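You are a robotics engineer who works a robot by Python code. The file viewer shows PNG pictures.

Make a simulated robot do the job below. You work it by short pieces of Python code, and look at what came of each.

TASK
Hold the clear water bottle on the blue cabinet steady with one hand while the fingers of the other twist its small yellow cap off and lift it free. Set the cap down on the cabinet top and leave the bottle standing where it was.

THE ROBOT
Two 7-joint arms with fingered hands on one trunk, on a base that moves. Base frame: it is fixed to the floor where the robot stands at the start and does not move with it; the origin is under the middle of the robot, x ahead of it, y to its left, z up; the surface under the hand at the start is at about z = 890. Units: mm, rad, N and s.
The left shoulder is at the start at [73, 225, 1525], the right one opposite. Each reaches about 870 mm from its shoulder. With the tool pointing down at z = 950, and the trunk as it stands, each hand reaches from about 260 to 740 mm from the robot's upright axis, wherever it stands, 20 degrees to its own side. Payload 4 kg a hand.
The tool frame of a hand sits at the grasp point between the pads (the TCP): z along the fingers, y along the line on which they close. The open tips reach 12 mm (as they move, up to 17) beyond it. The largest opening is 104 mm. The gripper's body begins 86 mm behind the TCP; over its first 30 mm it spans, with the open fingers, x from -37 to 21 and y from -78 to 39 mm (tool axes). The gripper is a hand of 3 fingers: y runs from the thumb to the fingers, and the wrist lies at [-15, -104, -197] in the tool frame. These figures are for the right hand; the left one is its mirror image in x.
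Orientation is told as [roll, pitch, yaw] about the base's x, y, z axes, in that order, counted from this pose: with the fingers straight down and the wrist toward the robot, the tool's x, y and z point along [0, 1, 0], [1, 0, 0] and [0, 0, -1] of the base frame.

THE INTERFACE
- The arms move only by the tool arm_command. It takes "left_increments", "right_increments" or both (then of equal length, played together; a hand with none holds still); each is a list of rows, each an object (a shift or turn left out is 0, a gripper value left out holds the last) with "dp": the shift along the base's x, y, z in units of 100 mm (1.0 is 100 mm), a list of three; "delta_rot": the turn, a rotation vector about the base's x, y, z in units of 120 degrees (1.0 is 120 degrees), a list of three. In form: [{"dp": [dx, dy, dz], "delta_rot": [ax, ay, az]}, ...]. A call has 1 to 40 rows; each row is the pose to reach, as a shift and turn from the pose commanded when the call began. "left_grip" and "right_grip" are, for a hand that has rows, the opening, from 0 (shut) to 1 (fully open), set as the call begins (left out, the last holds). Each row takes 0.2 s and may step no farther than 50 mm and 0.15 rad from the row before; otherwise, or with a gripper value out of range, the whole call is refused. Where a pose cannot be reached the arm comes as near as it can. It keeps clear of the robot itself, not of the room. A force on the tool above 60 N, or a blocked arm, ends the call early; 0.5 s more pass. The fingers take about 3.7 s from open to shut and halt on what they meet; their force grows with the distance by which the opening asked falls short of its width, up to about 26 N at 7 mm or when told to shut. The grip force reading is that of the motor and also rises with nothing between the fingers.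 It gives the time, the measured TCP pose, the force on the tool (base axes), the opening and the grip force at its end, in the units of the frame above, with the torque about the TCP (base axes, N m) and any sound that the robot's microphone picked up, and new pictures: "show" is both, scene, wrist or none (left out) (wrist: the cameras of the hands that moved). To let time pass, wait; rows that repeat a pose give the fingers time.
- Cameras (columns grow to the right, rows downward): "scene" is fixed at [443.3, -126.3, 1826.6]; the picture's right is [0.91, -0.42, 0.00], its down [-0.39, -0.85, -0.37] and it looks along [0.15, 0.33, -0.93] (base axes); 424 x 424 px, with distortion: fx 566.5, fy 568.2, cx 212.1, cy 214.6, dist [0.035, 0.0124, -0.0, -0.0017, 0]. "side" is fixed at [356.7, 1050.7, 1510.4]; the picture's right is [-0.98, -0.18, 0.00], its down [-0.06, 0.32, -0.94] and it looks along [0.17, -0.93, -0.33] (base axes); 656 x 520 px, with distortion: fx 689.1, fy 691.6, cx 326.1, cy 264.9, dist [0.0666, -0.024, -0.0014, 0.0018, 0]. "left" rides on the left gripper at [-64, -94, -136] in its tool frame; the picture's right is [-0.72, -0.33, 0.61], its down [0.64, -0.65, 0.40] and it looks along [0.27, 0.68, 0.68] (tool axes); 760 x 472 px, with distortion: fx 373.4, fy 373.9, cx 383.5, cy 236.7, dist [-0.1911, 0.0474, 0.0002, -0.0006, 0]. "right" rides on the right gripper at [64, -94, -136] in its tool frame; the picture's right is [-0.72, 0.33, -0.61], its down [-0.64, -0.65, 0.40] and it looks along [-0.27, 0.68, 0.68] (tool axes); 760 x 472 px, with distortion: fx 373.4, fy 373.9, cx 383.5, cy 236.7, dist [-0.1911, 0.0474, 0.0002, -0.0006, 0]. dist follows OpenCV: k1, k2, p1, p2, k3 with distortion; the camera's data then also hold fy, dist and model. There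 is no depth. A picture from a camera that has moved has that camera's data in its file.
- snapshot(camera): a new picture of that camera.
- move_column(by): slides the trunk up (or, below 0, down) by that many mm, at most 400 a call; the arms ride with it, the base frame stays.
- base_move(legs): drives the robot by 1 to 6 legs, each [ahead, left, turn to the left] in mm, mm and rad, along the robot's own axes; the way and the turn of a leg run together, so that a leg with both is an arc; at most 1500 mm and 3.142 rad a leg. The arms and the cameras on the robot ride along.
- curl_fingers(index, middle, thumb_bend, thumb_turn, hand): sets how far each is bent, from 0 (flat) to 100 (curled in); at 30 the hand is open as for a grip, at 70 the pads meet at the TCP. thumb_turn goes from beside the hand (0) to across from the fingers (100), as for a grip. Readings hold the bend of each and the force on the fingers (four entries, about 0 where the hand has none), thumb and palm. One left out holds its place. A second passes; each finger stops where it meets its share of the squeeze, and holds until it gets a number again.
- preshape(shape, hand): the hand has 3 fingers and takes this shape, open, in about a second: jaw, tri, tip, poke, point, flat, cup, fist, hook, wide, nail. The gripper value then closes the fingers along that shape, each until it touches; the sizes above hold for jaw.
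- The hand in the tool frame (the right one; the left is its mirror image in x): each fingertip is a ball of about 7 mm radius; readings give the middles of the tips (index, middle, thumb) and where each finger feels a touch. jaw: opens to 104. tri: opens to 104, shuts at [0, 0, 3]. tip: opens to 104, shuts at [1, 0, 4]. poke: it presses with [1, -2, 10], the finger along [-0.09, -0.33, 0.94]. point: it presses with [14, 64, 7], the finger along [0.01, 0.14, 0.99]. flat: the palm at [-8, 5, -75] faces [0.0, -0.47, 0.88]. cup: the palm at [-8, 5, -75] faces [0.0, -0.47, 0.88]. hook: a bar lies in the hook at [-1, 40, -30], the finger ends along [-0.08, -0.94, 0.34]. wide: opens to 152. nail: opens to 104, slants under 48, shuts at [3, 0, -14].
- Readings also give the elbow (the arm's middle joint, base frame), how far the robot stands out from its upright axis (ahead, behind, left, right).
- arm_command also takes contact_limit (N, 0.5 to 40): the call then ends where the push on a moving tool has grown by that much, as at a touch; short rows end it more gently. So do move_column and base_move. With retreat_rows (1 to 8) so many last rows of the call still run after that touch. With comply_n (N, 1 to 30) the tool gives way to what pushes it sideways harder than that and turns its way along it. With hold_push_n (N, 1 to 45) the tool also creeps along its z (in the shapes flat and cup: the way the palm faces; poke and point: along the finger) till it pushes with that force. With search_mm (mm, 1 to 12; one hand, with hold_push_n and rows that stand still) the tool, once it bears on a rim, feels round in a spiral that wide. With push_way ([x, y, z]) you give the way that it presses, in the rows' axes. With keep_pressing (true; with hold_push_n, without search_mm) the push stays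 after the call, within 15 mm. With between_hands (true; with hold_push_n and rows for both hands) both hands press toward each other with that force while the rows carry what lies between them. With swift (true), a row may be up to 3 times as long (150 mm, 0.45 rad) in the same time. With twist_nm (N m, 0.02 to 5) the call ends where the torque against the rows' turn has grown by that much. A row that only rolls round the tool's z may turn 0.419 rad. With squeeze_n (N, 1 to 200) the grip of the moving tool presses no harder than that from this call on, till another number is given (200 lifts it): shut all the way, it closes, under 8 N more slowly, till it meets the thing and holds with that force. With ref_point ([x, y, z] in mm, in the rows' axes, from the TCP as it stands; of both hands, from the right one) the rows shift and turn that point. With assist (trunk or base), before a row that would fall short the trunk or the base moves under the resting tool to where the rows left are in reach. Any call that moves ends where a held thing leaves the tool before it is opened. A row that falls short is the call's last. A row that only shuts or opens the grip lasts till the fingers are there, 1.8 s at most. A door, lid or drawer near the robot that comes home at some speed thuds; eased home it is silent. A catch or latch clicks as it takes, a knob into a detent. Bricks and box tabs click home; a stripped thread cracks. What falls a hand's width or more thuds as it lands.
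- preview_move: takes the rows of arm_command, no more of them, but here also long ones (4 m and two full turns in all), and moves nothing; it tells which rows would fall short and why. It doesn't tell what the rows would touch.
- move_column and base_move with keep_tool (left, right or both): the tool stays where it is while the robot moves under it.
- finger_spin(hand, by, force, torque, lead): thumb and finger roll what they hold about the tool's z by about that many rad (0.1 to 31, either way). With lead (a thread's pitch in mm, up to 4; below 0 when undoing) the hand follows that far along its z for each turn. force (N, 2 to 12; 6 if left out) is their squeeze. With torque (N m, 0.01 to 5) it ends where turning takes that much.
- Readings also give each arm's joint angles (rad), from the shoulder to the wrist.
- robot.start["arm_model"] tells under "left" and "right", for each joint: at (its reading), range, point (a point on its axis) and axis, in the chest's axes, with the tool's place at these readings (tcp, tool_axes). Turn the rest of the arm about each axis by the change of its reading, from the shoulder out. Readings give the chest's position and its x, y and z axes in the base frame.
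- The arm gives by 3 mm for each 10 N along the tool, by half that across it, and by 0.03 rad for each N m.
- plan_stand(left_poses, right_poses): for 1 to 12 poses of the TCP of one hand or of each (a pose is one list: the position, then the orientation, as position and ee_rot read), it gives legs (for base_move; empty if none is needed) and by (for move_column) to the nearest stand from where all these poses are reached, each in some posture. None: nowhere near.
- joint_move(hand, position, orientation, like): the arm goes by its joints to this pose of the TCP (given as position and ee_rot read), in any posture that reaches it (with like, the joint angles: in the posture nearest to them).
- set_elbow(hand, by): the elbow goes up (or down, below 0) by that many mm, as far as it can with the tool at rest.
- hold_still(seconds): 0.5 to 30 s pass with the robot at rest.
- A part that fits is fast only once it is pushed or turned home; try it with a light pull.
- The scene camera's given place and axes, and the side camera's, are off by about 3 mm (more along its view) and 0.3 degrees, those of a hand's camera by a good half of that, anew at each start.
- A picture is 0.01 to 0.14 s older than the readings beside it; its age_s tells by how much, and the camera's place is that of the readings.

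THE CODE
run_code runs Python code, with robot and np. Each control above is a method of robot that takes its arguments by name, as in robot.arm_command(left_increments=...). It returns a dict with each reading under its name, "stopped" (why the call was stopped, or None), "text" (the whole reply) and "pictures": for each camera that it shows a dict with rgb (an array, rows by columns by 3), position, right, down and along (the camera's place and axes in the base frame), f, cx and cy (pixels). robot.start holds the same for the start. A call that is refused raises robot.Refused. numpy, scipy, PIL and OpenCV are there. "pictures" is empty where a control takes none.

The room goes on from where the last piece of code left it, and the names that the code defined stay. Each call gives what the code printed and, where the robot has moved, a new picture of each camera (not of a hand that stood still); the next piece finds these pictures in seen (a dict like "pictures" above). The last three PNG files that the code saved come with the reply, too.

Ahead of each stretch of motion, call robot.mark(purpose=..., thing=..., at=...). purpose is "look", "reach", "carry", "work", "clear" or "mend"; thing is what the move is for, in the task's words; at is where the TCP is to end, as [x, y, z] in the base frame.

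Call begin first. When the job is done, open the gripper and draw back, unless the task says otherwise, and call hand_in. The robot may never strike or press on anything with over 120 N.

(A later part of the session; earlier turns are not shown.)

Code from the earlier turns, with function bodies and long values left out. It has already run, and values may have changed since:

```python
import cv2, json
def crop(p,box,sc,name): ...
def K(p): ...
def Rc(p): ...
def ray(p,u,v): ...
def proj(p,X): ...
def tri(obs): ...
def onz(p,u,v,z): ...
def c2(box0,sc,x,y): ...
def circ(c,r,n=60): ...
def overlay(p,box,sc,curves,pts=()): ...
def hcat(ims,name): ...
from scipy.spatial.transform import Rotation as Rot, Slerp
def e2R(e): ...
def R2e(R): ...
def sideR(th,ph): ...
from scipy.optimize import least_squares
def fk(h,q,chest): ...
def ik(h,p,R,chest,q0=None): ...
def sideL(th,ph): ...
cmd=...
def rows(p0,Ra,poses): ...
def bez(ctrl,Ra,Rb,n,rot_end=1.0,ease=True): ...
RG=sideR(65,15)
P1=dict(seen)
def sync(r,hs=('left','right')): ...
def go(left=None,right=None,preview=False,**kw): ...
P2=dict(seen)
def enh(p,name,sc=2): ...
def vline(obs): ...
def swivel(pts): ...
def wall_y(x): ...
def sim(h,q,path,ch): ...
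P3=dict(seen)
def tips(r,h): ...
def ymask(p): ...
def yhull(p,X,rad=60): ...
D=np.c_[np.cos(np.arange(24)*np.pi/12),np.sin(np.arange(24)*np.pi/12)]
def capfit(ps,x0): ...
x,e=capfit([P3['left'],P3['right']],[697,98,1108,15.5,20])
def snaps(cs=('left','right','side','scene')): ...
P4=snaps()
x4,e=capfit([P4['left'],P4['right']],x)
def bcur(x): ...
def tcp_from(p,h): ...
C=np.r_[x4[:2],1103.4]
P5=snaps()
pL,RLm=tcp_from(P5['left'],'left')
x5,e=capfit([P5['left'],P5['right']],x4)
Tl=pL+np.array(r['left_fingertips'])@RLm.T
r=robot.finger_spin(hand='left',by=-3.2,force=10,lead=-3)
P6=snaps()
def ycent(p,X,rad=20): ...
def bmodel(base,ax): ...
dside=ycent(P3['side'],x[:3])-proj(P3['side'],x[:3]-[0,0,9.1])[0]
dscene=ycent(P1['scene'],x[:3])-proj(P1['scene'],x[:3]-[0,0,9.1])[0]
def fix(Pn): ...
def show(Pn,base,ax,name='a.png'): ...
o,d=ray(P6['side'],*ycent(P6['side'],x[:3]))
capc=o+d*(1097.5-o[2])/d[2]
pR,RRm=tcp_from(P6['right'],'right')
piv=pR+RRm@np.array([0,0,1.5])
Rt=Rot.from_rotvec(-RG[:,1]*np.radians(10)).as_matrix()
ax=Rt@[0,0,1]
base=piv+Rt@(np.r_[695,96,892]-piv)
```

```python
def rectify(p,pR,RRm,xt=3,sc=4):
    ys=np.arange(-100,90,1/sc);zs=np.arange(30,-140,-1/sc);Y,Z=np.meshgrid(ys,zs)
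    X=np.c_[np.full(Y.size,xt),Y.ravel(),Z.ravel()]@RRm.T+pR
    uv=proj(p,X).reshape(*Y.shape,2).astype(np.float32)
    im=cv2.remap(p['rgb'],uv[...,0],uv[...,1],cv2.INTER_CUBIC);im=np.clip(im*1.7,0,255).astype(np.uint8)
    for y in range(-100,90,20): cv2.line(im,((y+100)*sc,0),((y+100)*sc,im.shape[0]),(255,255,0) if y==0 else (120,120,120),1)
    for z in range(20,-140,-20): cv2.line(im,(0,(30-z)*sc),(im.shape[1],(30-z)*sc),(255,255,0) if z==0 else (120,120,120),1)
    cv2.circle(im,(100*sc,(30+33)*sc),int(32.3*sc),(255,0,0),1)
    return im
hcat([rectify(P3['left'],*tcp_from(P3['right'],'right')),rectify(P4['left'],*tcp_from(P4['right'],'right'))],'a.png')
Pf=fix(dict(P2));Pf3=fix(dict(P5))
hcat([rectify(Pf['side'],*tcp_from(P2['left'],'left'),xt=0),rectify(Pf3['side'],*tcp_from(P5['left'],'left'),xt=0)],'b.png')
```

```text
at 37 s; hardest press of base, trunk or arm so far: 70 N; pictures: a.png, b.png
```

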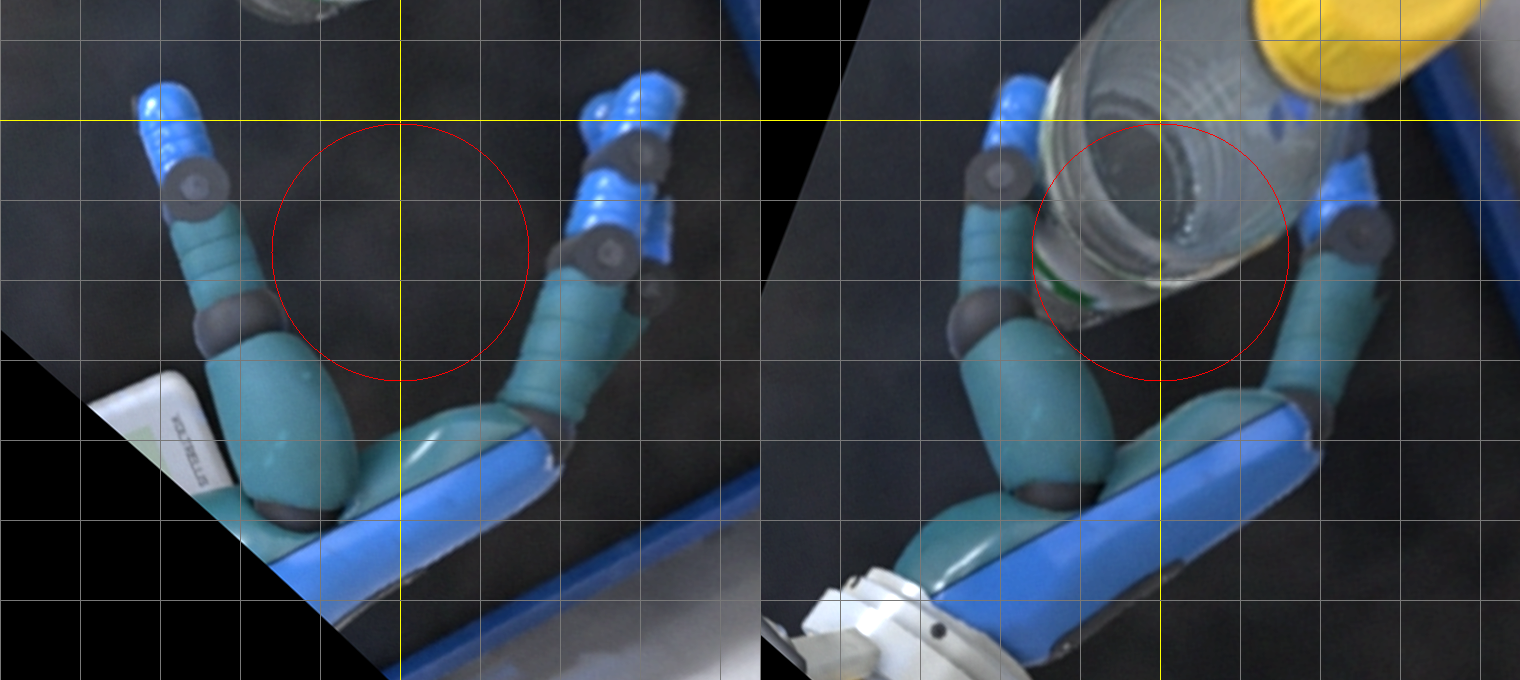

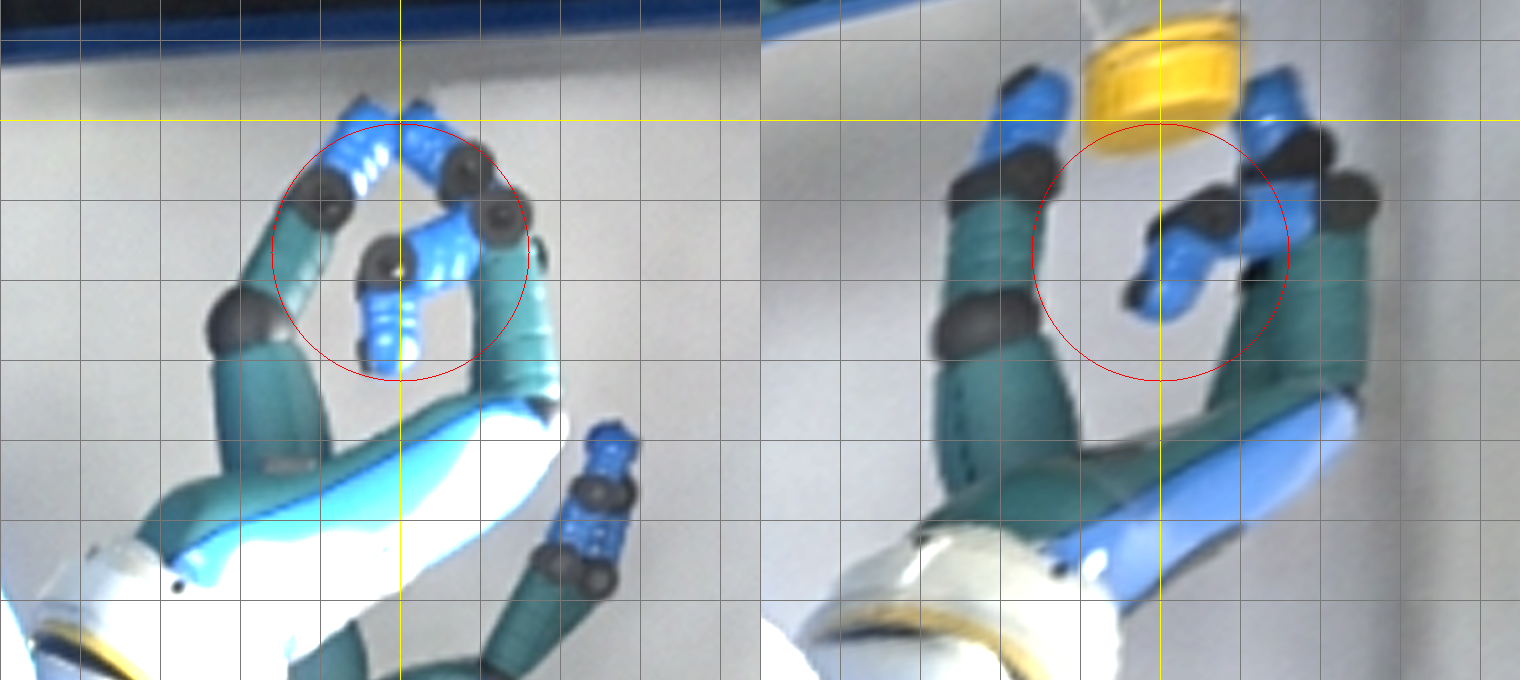

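```python
ax6=np.array([8,34.5,201.5]);ax6/=np.linalg.norm(ax6);base6=np.array([691.5,79,896.])
rv=np.cross(ax6,[0,0,1]);rv=rv/np.linalg.norm(rv)*np.radians(9.0)
p0,Ra=cmd['right'];mid=base6+90*ax6;tgt=np.array([696.5,97.0,mid[2]-2.5]);print(mid,p0,pR)
pr=[(p0,Ra)]*3
for i in range(1,11):
    u=i/10;s=3*u*u-2*u**3;Rt=Rot.from_rotvec(rv*s).as_matrix();pr.append((mid+(tgt-mid)*s+Rt@(p0-mid),Rt@Ra))
cmd['left']=tcp_from(P6['left'],'left')
pl=[cmd['left']]*len(pr)
pv=go(pl,pr,preview=True);print(pv['text'])
sim('right',np.array(r['right_joint angles']),pr[-1:],np.array(r['chest position']))
if 'every row is in reach' in pv['text']:
    robot.mark(purpose='mend',thing='clear water bottle',at=[float(v) for v in pr[-1][0]])
    r=go(pl,pr,left_grip=0.6);print(r['text'])
    P7=fix(snaps());x7,e=capfit([P7['left'],P7['right']],x4);print(x7,e)
    show(P7,np.r_[x7[:2],x7[2]-213.5],[0,0,1])
```

```text
[695.02  94.18 984.64] [700.05 104.56 986.45] [699.91 104.23 985.16]
every row is in reach
left fingertips at the last pose, as now bent (base frame): [[691.0, 92.0, 1103.0], [692.0, 105.0, 1154.0], [683.0, 99.0, 1103.0]]
right fingertips at the last pose, as now bent (base frame): [[730.0, 98.0, 989.0], [731.0, 95.0, 973.0], [673.0, 123.0, 987.0]]
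[701.44 106.98 985.69] [ 0.43 -0.03 -0.14  1.1   1.42 -0.23  0.14] E [ 216.85 -110.15 1045.2 ] W [523.78 -28.65 995.35] -3.5 clr 151
t: 41.6
left_position: [693.3, 94.2, 1105.4]
left_ee_rot: [-0.011, -0.002, -0.347]
left_ft_force: [0.6, 0.1, -0.3]
left_moment: [0.02, 0.0, 0.02]
left_width: 63.0
left_finger_force: 0.2
left_shape: tip
left_bend: [46.0, 93.0, 45.0, 100.0]
left_finger forces: [0.0, 0.1, 0.0, 0.0, 0.1, 0.0]
left_fingertips: [[0.3, 38.7, 3.9], [8.8, -3.6, -48.2], [0.2, -39.1, 2.7]]
left_joint angles: [1.04, 0.305, -0.536, 1.283, 0.583, -1.372, 0.393]
left_elbow: [359.7, 340.2, 1197.2]
right_position: [701.9, 107.1, 984.9]
right_ee_rot: [1.463, 0.039, -0.434]
right_ft_force: [-0.4, -1.5, 0.9]
right_moment: [-0.08, -0.02, 0.07]
right_width: 48.0
right_finger_force: 20.1
right_shape: jaw
right_bend: [52.0, 51.0, 55.0, 100.0]
right_finger forces: [11.7, 6.7, 0.1, 0.0, 17.9, 0.0]
right_fingertips: [[6.0, 30.4, 4.8], [-11.0, 33.2, 4.1], [0.3, -32.9, 3.4]]
right_touch: [[5.1, 26.8, 3.0], [-11.4, 27.0, 2.0], [-0.1, -29.3, 1.5]]
right_joint angles: [0.492, 0.19, -0.503, 1.126, 0.927, 0.0, 1.014]
right_elbow: [234.5, -168.5, 1058.7]
left joints allow a turn about the tool's z of: [1.222, -1.396]
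right joints allow a turn about the tool's z of: [0.524, -0.698]
trunk travel left (down, up): [-741.0, 199.0]
robot x, y, heading: [-19.6, 86.6, -0.003]
stands out: [764.0, 322.0, 328.0, 333.0]
chest position: [-11.8, 88.2, 1324.1]
chest axes: [[1.0, -0.0013, -0.0036], [0.0013, 1.0, 0.0004], [0.0036, -0.0004, 1.0]]
hardest press of base, trunk or arm so far: 70 N
stops so far: 1
[ 690.75   93.7  1106.05   15.51   16.61] 0.6047449000135716
at 42 s; hardest press of base, trunk or arm so far: 70 N; pictures: scene, right, left, side, a.png, b.png
```

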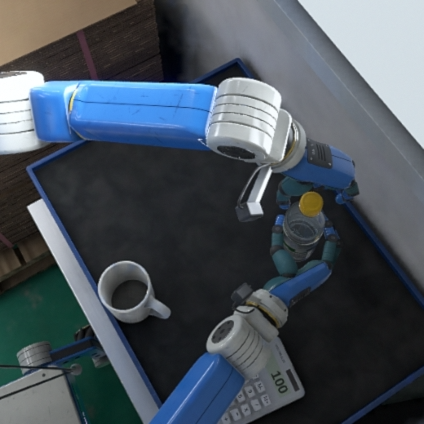

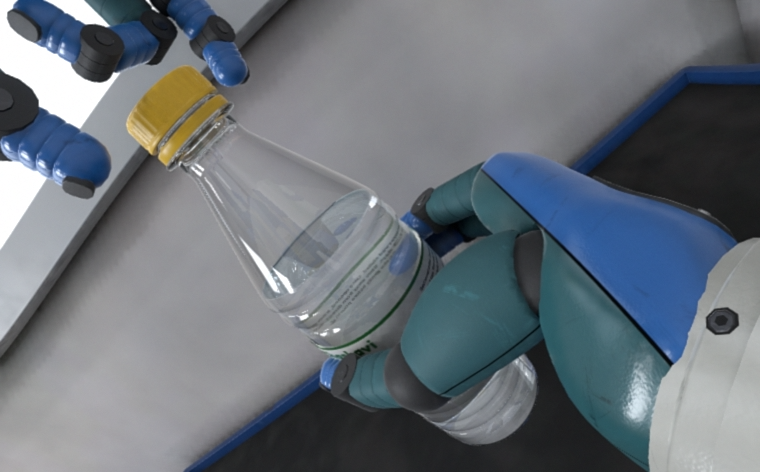

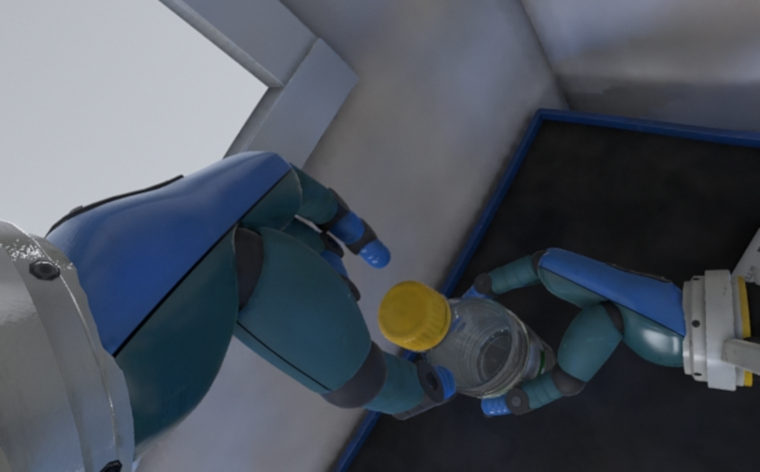

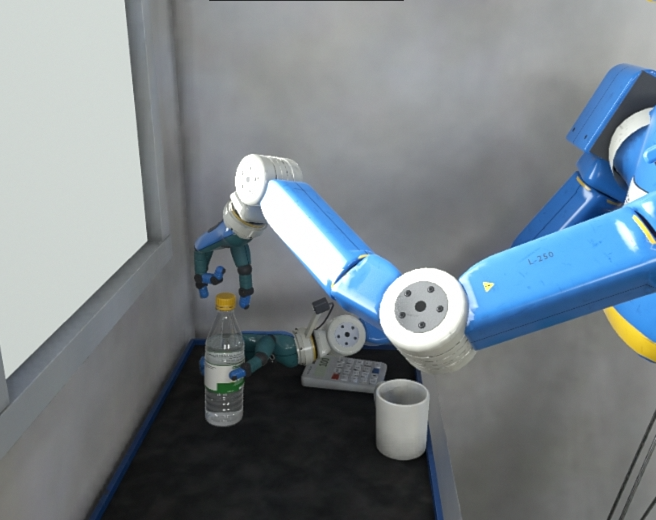

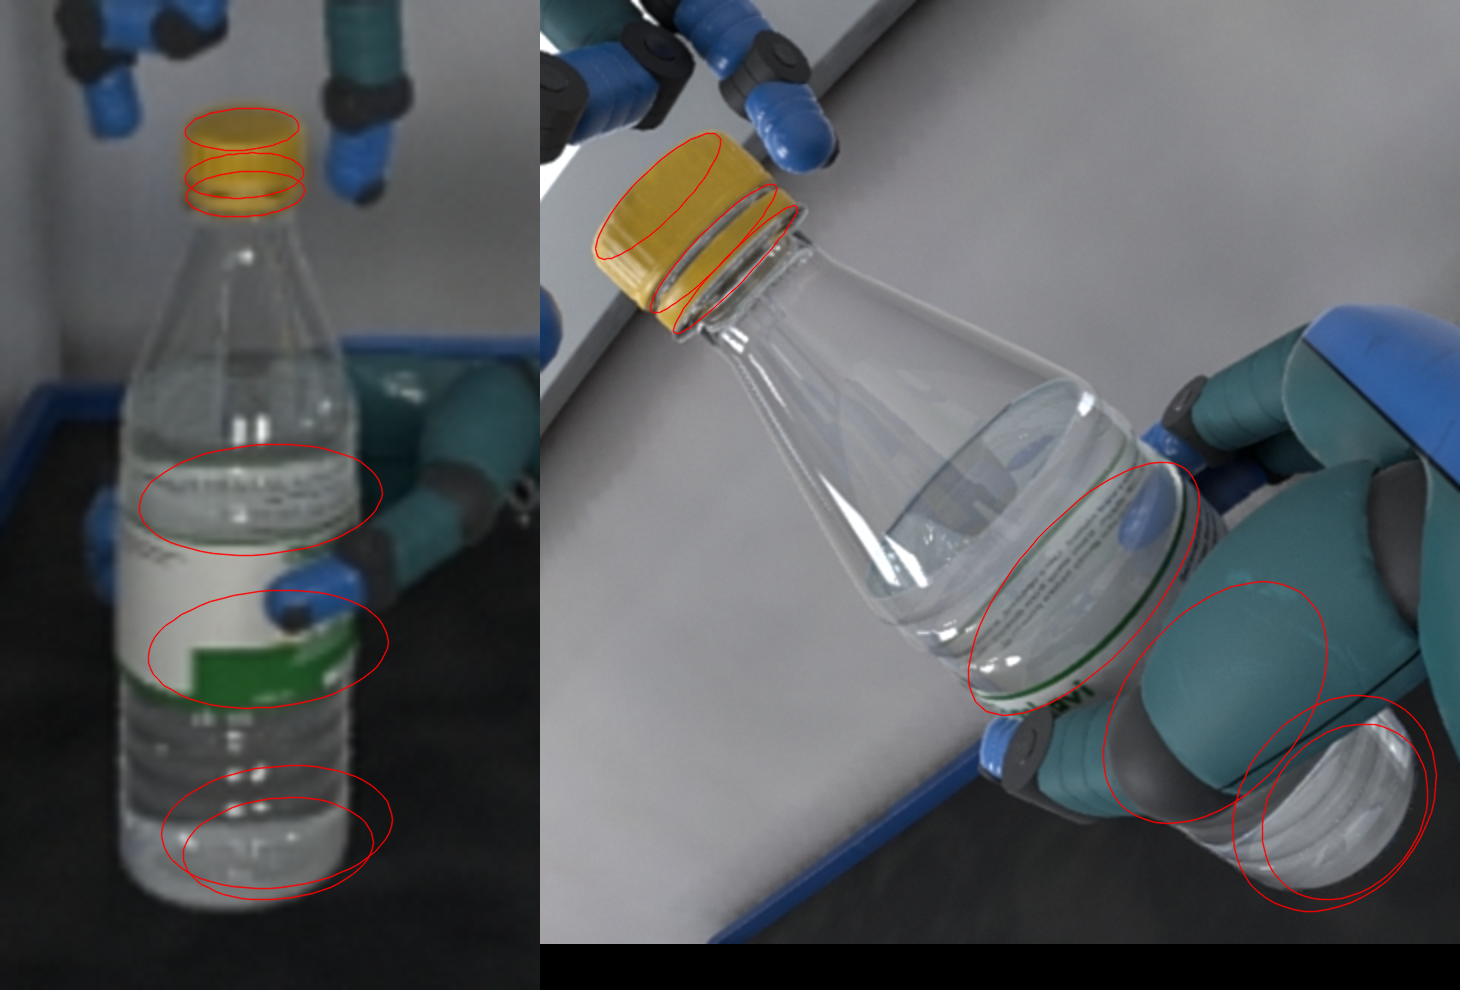

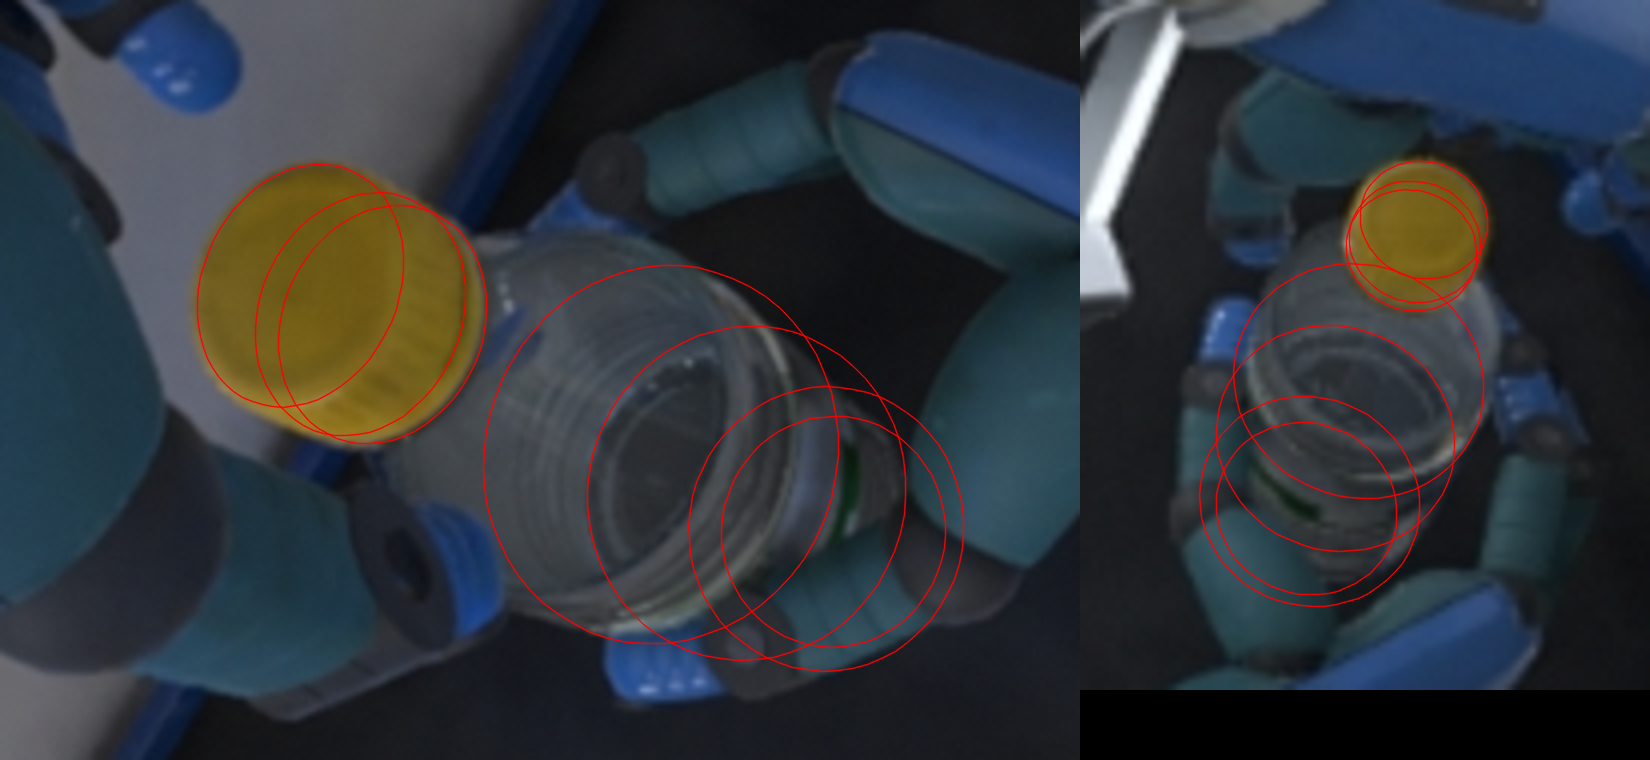

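```python
B2=np.array([701.5,96.0])
RG2=sideR(60,8);G2=np.r_[B2,1010]+21*RG2[:,2]-1.5*RG2[:,1]
cmd['right']=(0.5*(tcp_from(P7['right'],'right')[0]+cmd['right'][0]),cmd['right'][1])
p0,Ra=cmd['right']
pr=[(p0,Ra)]*4+bez([p0,p0+[0,0,18],G2],Ra,RG2,8)
RL2=e2R([0,0,np.radians(5)]);C2=np.r_[B2,1103.3]
pl=bez([cmd['left'][0],C2],cmd['left'][1],RL2,8);pl+=[pl[-1]]*4
pv=go(pl,pr,preview=True);print(pv['text'])
if 'every row is in reach' in pv['text']:
    robot.mark(purpose='mend',thing='clear water bottle',at=[float(v) for v in G2])
    r=go(pl,pr,right_grip=0.85);print(r['text'])
    P8=fix(snaps());x8,e=capfit([P8['left'],P8['right']],x4);print(x8,e)
    show(P8,np.r_[x8[:2],x8[2]-213.5],[0,0,1])
    for h in ('left','right'):
        p_,R_=tcp_from(P8[h],h);print(h,p_,R_.T@(np.r_[x8[:2],1010 if h=='right' else x8[2]]-p_))
```

```text
every row is in reach
left fingertips at the last pose, as now bent (base frame): [[740.0, 98.0, 1099.0], [696.0, 104.0, 1150.0], [662.0, 92.0, 1100.0]]
right fingertips at the last pose, as now bent (base frame): [[739.0, 103.0, 1012.0], [740.0, 100.0, 995.0], [683.0, 133.0, 1007.0]]
t: 44.9
left_position: [701.1, 95.3, 1103.2]
left_ee_rot: [-0.003, -0.002, 0.081]
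left_ft_force: [-0.4, 0.5, 0.6]
left_moment: [-0.02, 0.03, -0.02]
left_width: 63.0
left_finger_force: 0.1
left_shape: tip
left_bend: [46.0, 93.0, 45.0, 100.0]
left_finger forces: [0.0, 0.1, 0.0, 0.0, 0.0, 0.0]
left_fingertips: [[0.3, 38.7, 3.9], [8.8, -3.6, -48.2], [0.2, -39.1, 2.7]]
left_joint angles: [1.08, 0.22, -0.567, 1.22, 0.319, -1.513, 0.81]
left_elbow: [363.8, 308.4, 1198.9]
right_position: [711.2, 114.5, 1007.8]
right_ee_rot: [1.435, 0.002, -0.528]
right_ft_force: [-1.0, -0.4, -0.5]
right_moment: [0.02, 0.01, -0.04]
right_width: 90.3
right_finger_force: 0.1
right_shape: jaw
right_bend: [36.0, 36.0, 35.0, 98.0]
right_finger forces: [0.1, 0.1, 0.0, 0.0, 0.0, 0.0]
right_fingertips: [[6.0, 51.5, 4.1], [-11.4, 51.0, 4.1], [0.0, -53.2, 2.5]]
right_joint angles: [0.421, -0.066, -0.169, 1.192, 0.639, -0.159, 0.876]
right_elbow: [211.4, -97.3, 1046.5]
left joints allow a turn about the tool's z of: [1.571, -1.047]
right joints allow a turn about the tool's z of: [0.0, -1.047]
trunk travel left (down, up): [-741.0, 199.0]
robot x, y, heading: [-19.6, 86.6, -0.003]
stands out: [783.0, 322.0, 302.0, 290.0]
chest position: [-11.3, 90.1, 1325.0]
chest axes: [[1.0, -0.0013, -0.003], [0.0013, 1.0, 0.0], [0.003, 0.0, 1.0]]
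hardest press of base, trunk or arm so far: 70 N
stops so far: 1
[ 702.96   99.58 1105.96   15.27   18.37] 2.446432579411876
left [ 702.88   97.24 1103.83] [ 2.33  0.28 -2.13]
right [ 711.05  115.26 1008.12] [ -0.49   0.96 -17.71]
at 45 s; hardest press of base, trunk or arm so far: 70 N; pictures: scene, right, left, side, a.png, b.png
```

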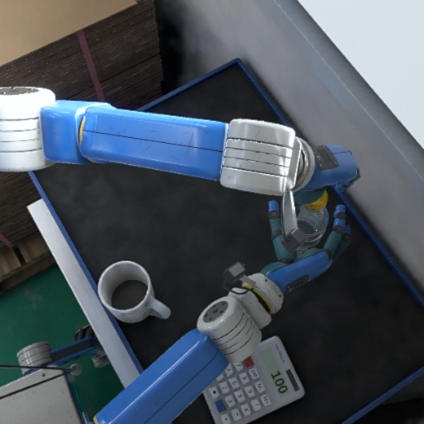

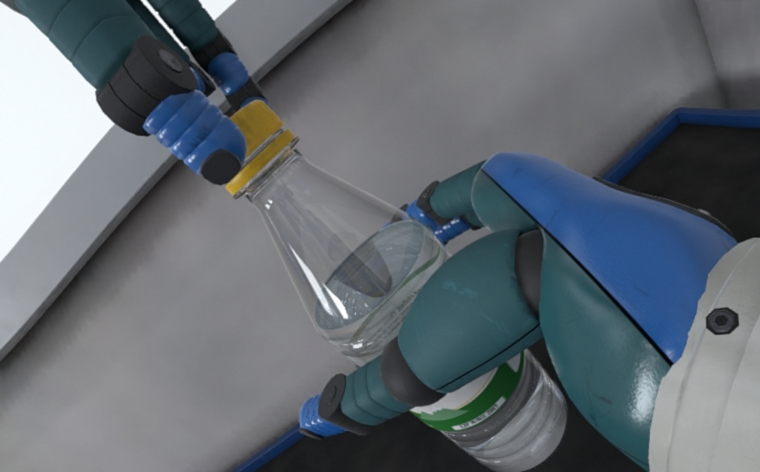

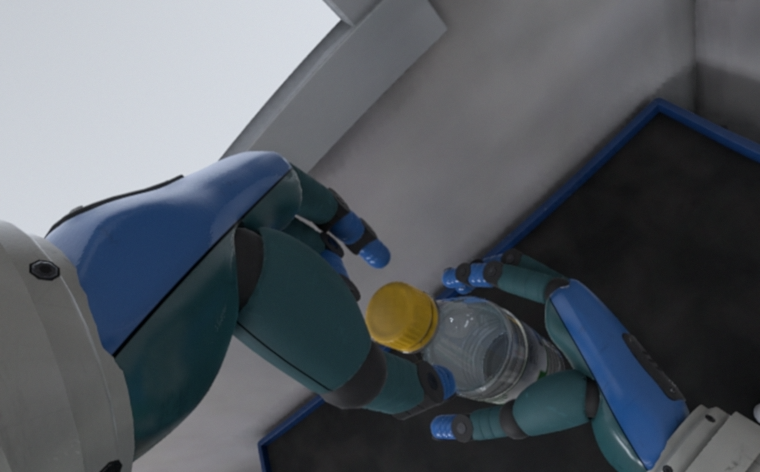

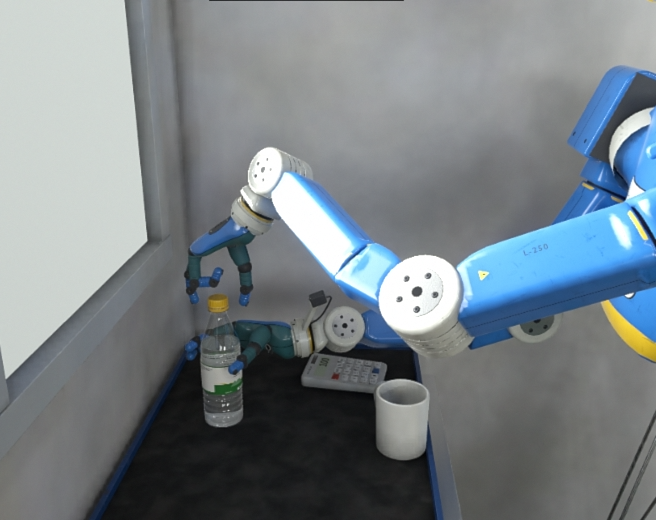

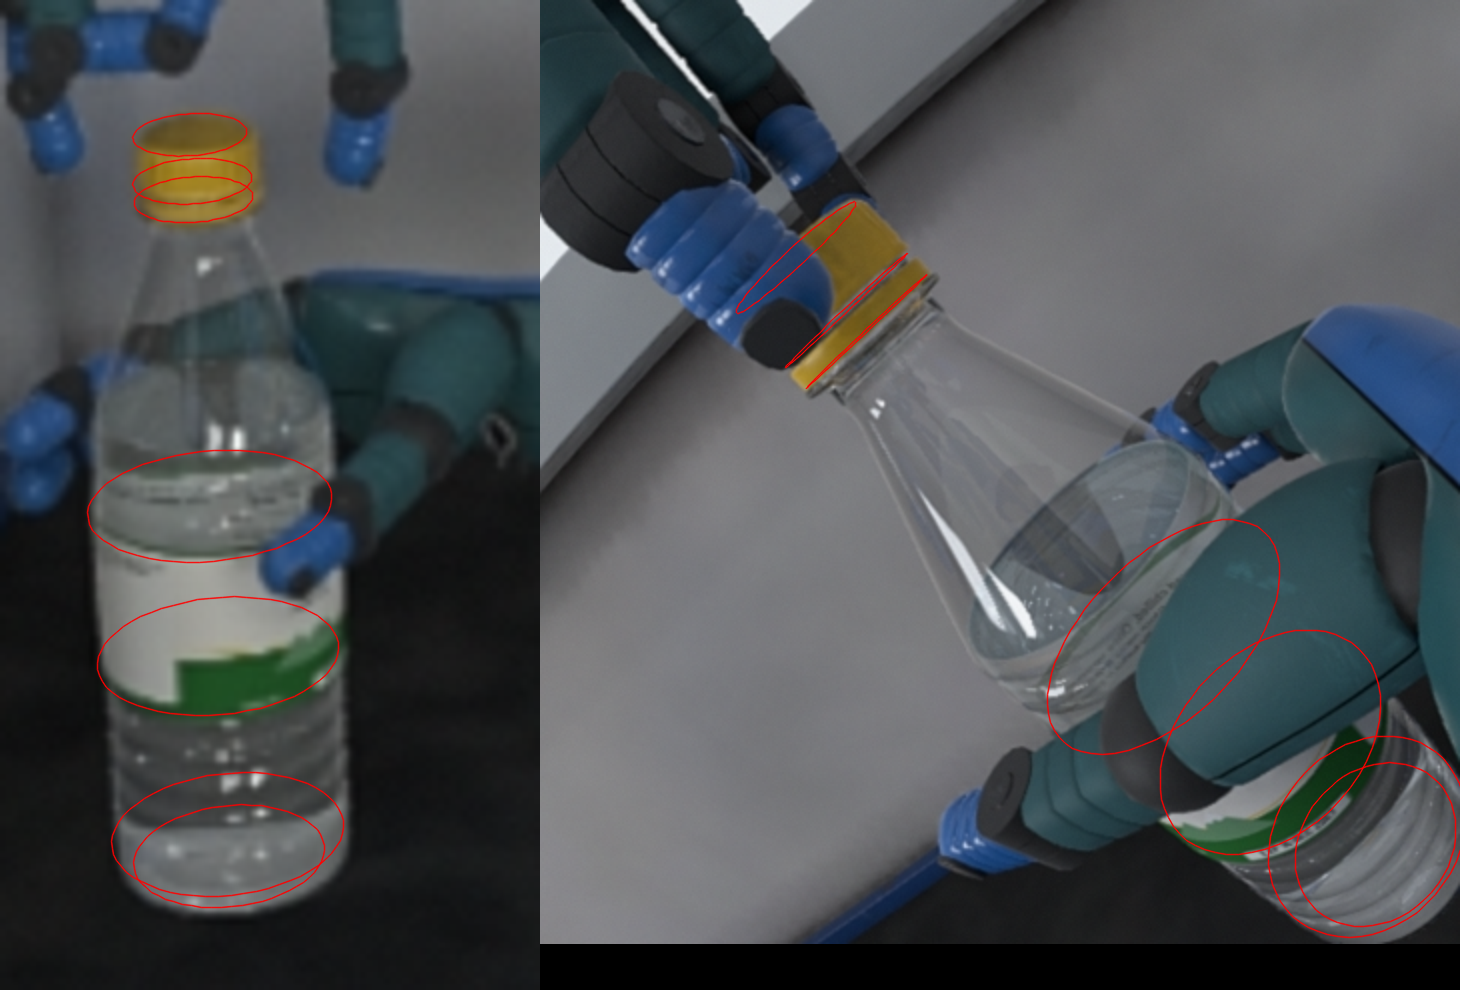

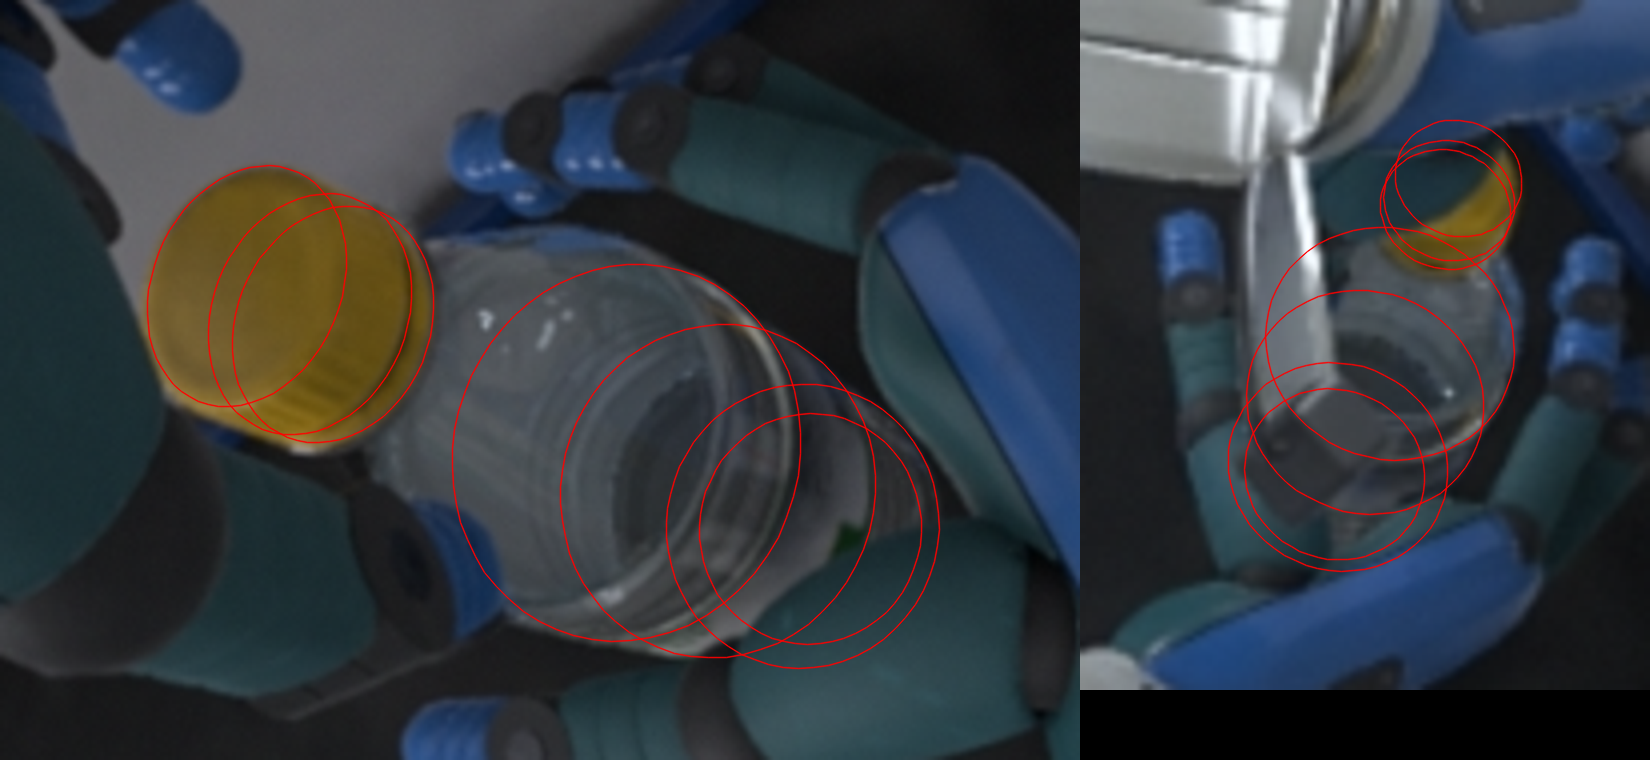

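```python
G3=G2+5*RG2[:,2]+[0,0,1]
robot.mark(purpose='mend',thing='clear water bottle',at=[float(v) for v in G3])
r=go(right=[(0.5*(G2+G3),RG2)]+[(G3,RG2)]*9,right_grip=0.0,squeeze_n=24);print(r['text'])
def capfit1(ps,x0,free=(0,1,2),R=15.3,Hh=18.3):
    # one-sided robust fit with fixed size (fingers may hide part of the cap)
    sup=[(yhull(p,[x0[0],x0[1],x0[2]-10],80)@D.T).max(0)+.4 for p in ps]
    def f(v):
        Cc=np.vstack([circ((v[0],v[1],v[2]),R-1),circ((v[0],v[1],v[2]-1),R),circ((v[0],v[1],v[2]-Hh),R)])
        return np.concatenate([(proj(p,Cc)@D.T).max(0)-s for p,s in zip(ps,sup)])
    s=least_squares(f,x0[:3],loss='soft_l1',diff_step=1e-5);s=least_squares(f,s.x,loss='cauchy',diff_step=1e-5);return s.x,np.median(np.abs(s.fun))
P9=fix(snaps());x9,e=capfit1([P9['left'],P9['right']],x8);print(capfit1([P8['left'],P8['right']],x8),x9,e)
show(P9,np.r_[x9[:2],x9[2]-213.5],[0,0,1])
```

```text
t: 47.4
left_position: [700.6, 95.1, 1102.2]
left_ee_rot: [-0.003, -0.002, 0.081]
left_ft_force: [-0.6, 0.1, -1.3]
left_mean force: [0.11, -0.17, -0.02]
left_moment: [-0.02, -0.01, 0.01]
left_width: 63.0
left_finger_force: 0.1
left_shape: tip
left_bend: [46.0, 93.0, 45.0, 100.0]
left_finger forces: [0.0, 0.0, 0.1, 0.0, 0.1, 0.1]
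left_fingertips: [[0.3, 38.7, 3.9], [8.8, -3.6, -48.2], [0.2, -39.1, 2.7]]
left_joint angles: [1.08, 0.218, -0.569, 1.218, 0.318, -1.511, 0.81]
left_elbow: [368.8, 306.7, 1201.8]
right_position: [714.0, 118.7, 1007.6]
right_ee_rot: [1.435, 0.002, -0.528]
right_ft_force: [0.8, 0.8, 0.0]
right_mean force: [0.51, 0.28, -0.11]
right_moment: [0.0, 0.05, -0.03]
right_width: 40.2
right_finger_force: 24.1
right_shape: jaw
right_bend: [60.0, 59.0, 50.0, 100.0]
right_finger forces: [12.9, 5.1, 0.0, 0.0, 18.2, 0.1]
right_fingertips: [[6.2, 22.3, 2.8], [-10.8, 22.3, 2.6], [1.0, -29.4, 2.4]]
right_touch: [[7.3, 28.9, -21.4], [-10.7, 20.2, -1.8], [-0.2, -31.2, -13.1]]
right_joint angles: [0.44, -0.052, -0.199, 1.169, 0.552, -0.138, 0.995]
right_elbow: [216.7, -100.3, 1046.3]
right joints allow a turn about the tool's z of: [0.0, -0.873]
trunk travel left (down, up): [-741.0, 199.0]
robot x, y, heading: [-19.6, 86.6, -0.003]
stands out: [774.0, 322.0, 302.0, 290.0]
chest position: [-11.1, 90.2, 1325.2]
chest axes: [[1.0, -0.0013, -0.0032], [0.0013, 1.0, -0.0001], [0.0032, 0.0001, 1.0]]
hardest press of base, trunk or arm so far: 70 N
stops so far: 1
(array([ 702.78,   99.68, 1106.14]), np.float64(0.6359354100627002)) [ 700.83   98.94 1106.81] 1.0272557151895505
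at 47 s; hardest press of base, trunk or arm so far: 70 N; pictures: scene, right, side, a.png, b.png
```

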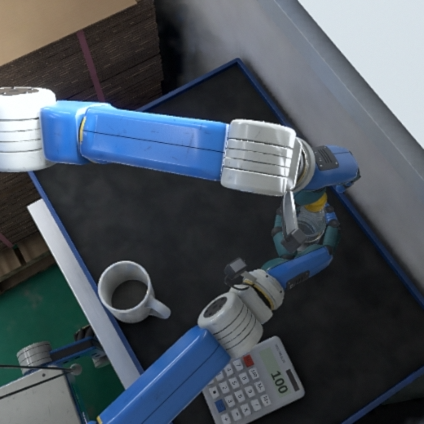

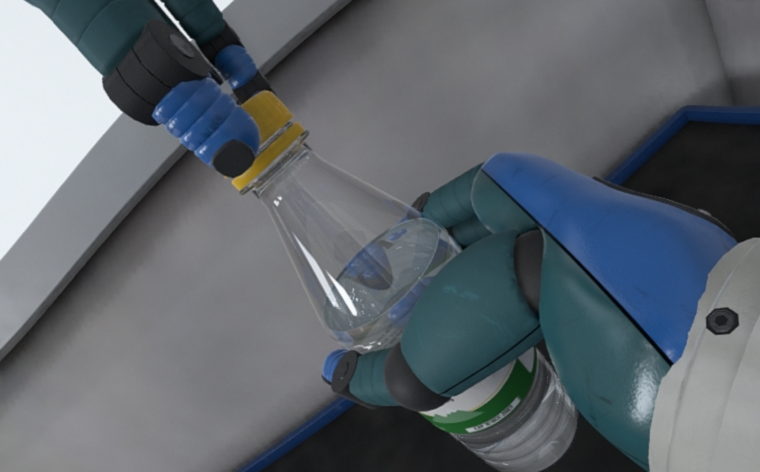

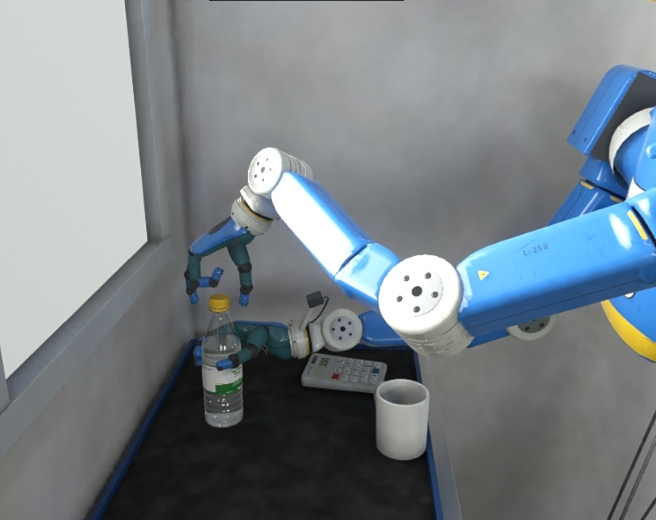

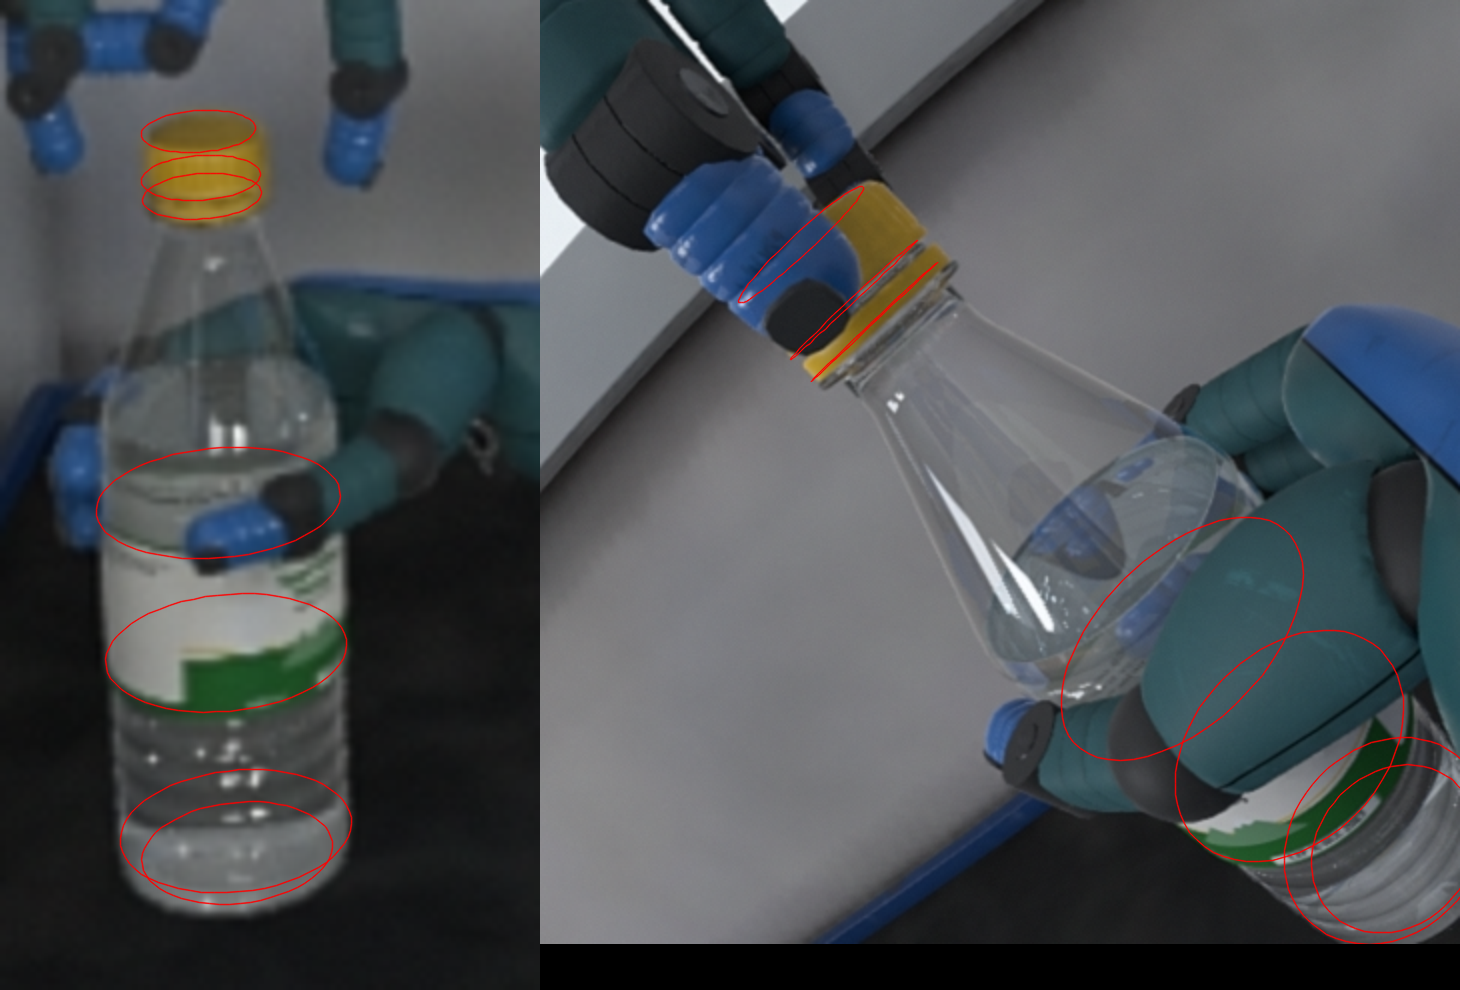

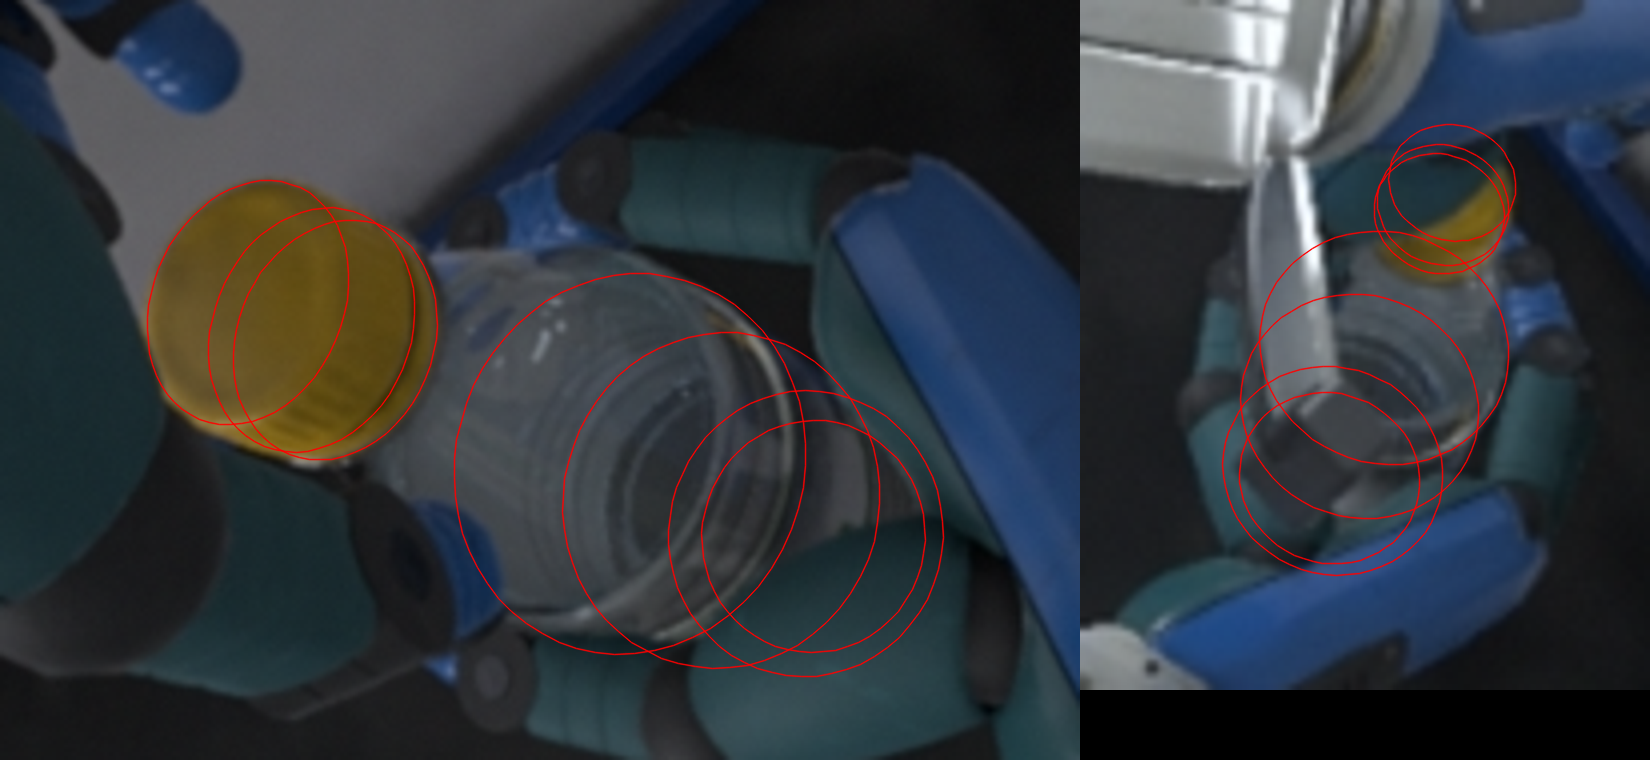

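```python
G4=G3-[0,0,3.0]
robot.mark(purpose='work',thing='clear water bottle',at=[float(v) for v in G4])
pLn=tcp_from(P9['left'],'left')[0];print(pLn)
C3=cmd['left'][0]+np.r_[x9[:2]-pLn[:2],0]*[1,0.7,1]
r=go(left=bez([cmd['left'][0],C3],RL2,RL2,3)+[(C3,RL2)]*2,right=bez([G3,G4],RG2,RG2,3,ease=False)+[(G4,RG2)]*2,left_grip=0.4);print(r['text'])
P10=fix(snaps());x10,e=capfit1([P10['left'],P10['right']],x9);print(x10,e)
p_,R_=tcp_from(P10['left'],'left');print(p_,R_.T@(x10-p_))
show(P10,np.r_[x10[:2],x10[2]-213.5],[0,0,1])
```

```text
[ 703.28   96.47 1103.85]
t: 49.8
left_position: [698.6, 97.4, 1101.6]
left_ee_rot: [-0.003, -0.004, 0.081]
left_ft_force: [-0.8, 0.2, -0.4]
left_mean force: [0.15, -0.15, 0.09]
left_moment: [-0.02, -0.02, -0.01]
left_width: 42.4
left_finger_force: 0.2
left_shape: tip
left_bend: [54.0, 93.0, 53.0, 100.0]
left_finger forces: [0.1, 0.0, 0.0, 0.0, 0.1, 0.1]
left_fingertips: [[-0.1, 27.1, 3.3], [8.8, -3.6, -48.2], [-0.4, -28.8, 3.0]]
left_joint angles: [1.075, 0.223, -0.567, 1.23, 0.318, -1.518, 0.812]
left_elbow: [364.5, 308.6, 1202.2]
right_position: [714.2, 119.7, 1007.4]
right_ee_rot: [1.434, -0.001, -0.528]
right_ft_force: [1.1, 1.9, 4.4]
right_mean force: [1.32, 1.49, 4.64]
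right_moment: [0.02, 0.06, 0.02]
right_width: 36.1
right_finger_force: 23.7
right_shape: jaw
right_bend: [60.0, 60.0, 50.0, 100.0]
right_finger forces: [18.2, 7.7, 0.0, 0.0, 25.6, 0.1]
right_fingertips: [[6.4, 20.9, 3.4], [-10.4, 20.3, 2.8], [1.6, -28.8, 2.5]]
right_touch: [[8.4, 28.1, -21.5], [-11.2, 19.4, -1.3], [0.3, -31.3, -14.4]]
right_joint angles: [0.447, -0.031, -0.229, 1.162, 0.457, -0.122, 1.121]
right_elbow: [218.6, -105.9, 1045.7]
left joints allow a turn about the tool's z of: [1.571, -1.047]
right joints allow a turn about the tool's z of: [0.175, -0.873]
trunk travel left (down, up): [-741.0, 199.0]
robot x, y, heading: [-19.6, 86.6, -0.003]
stands out: [766.0, 322.0, 302.0, 288.0]
chest position: [-12.5, 90.4, 1324.8]
chest axes: [[1.0, -0.0013, -0.0023], [0.0013, 1.0, -0.0005], [0.0023, 0.0005, 1.0]]
hardest press of base, trunk or arm so far: 70 N
stops so far: 1
[ 700.61   97.97 1105.86] 1.3796813477707204
[ 699.45   99.09 1103.84] [-1.22  1.08 -2.01]
at 50 s; hardest press of base, trunk or arm so far: 70 N; pictures: scene, right, left, side, a.png, b.png
```

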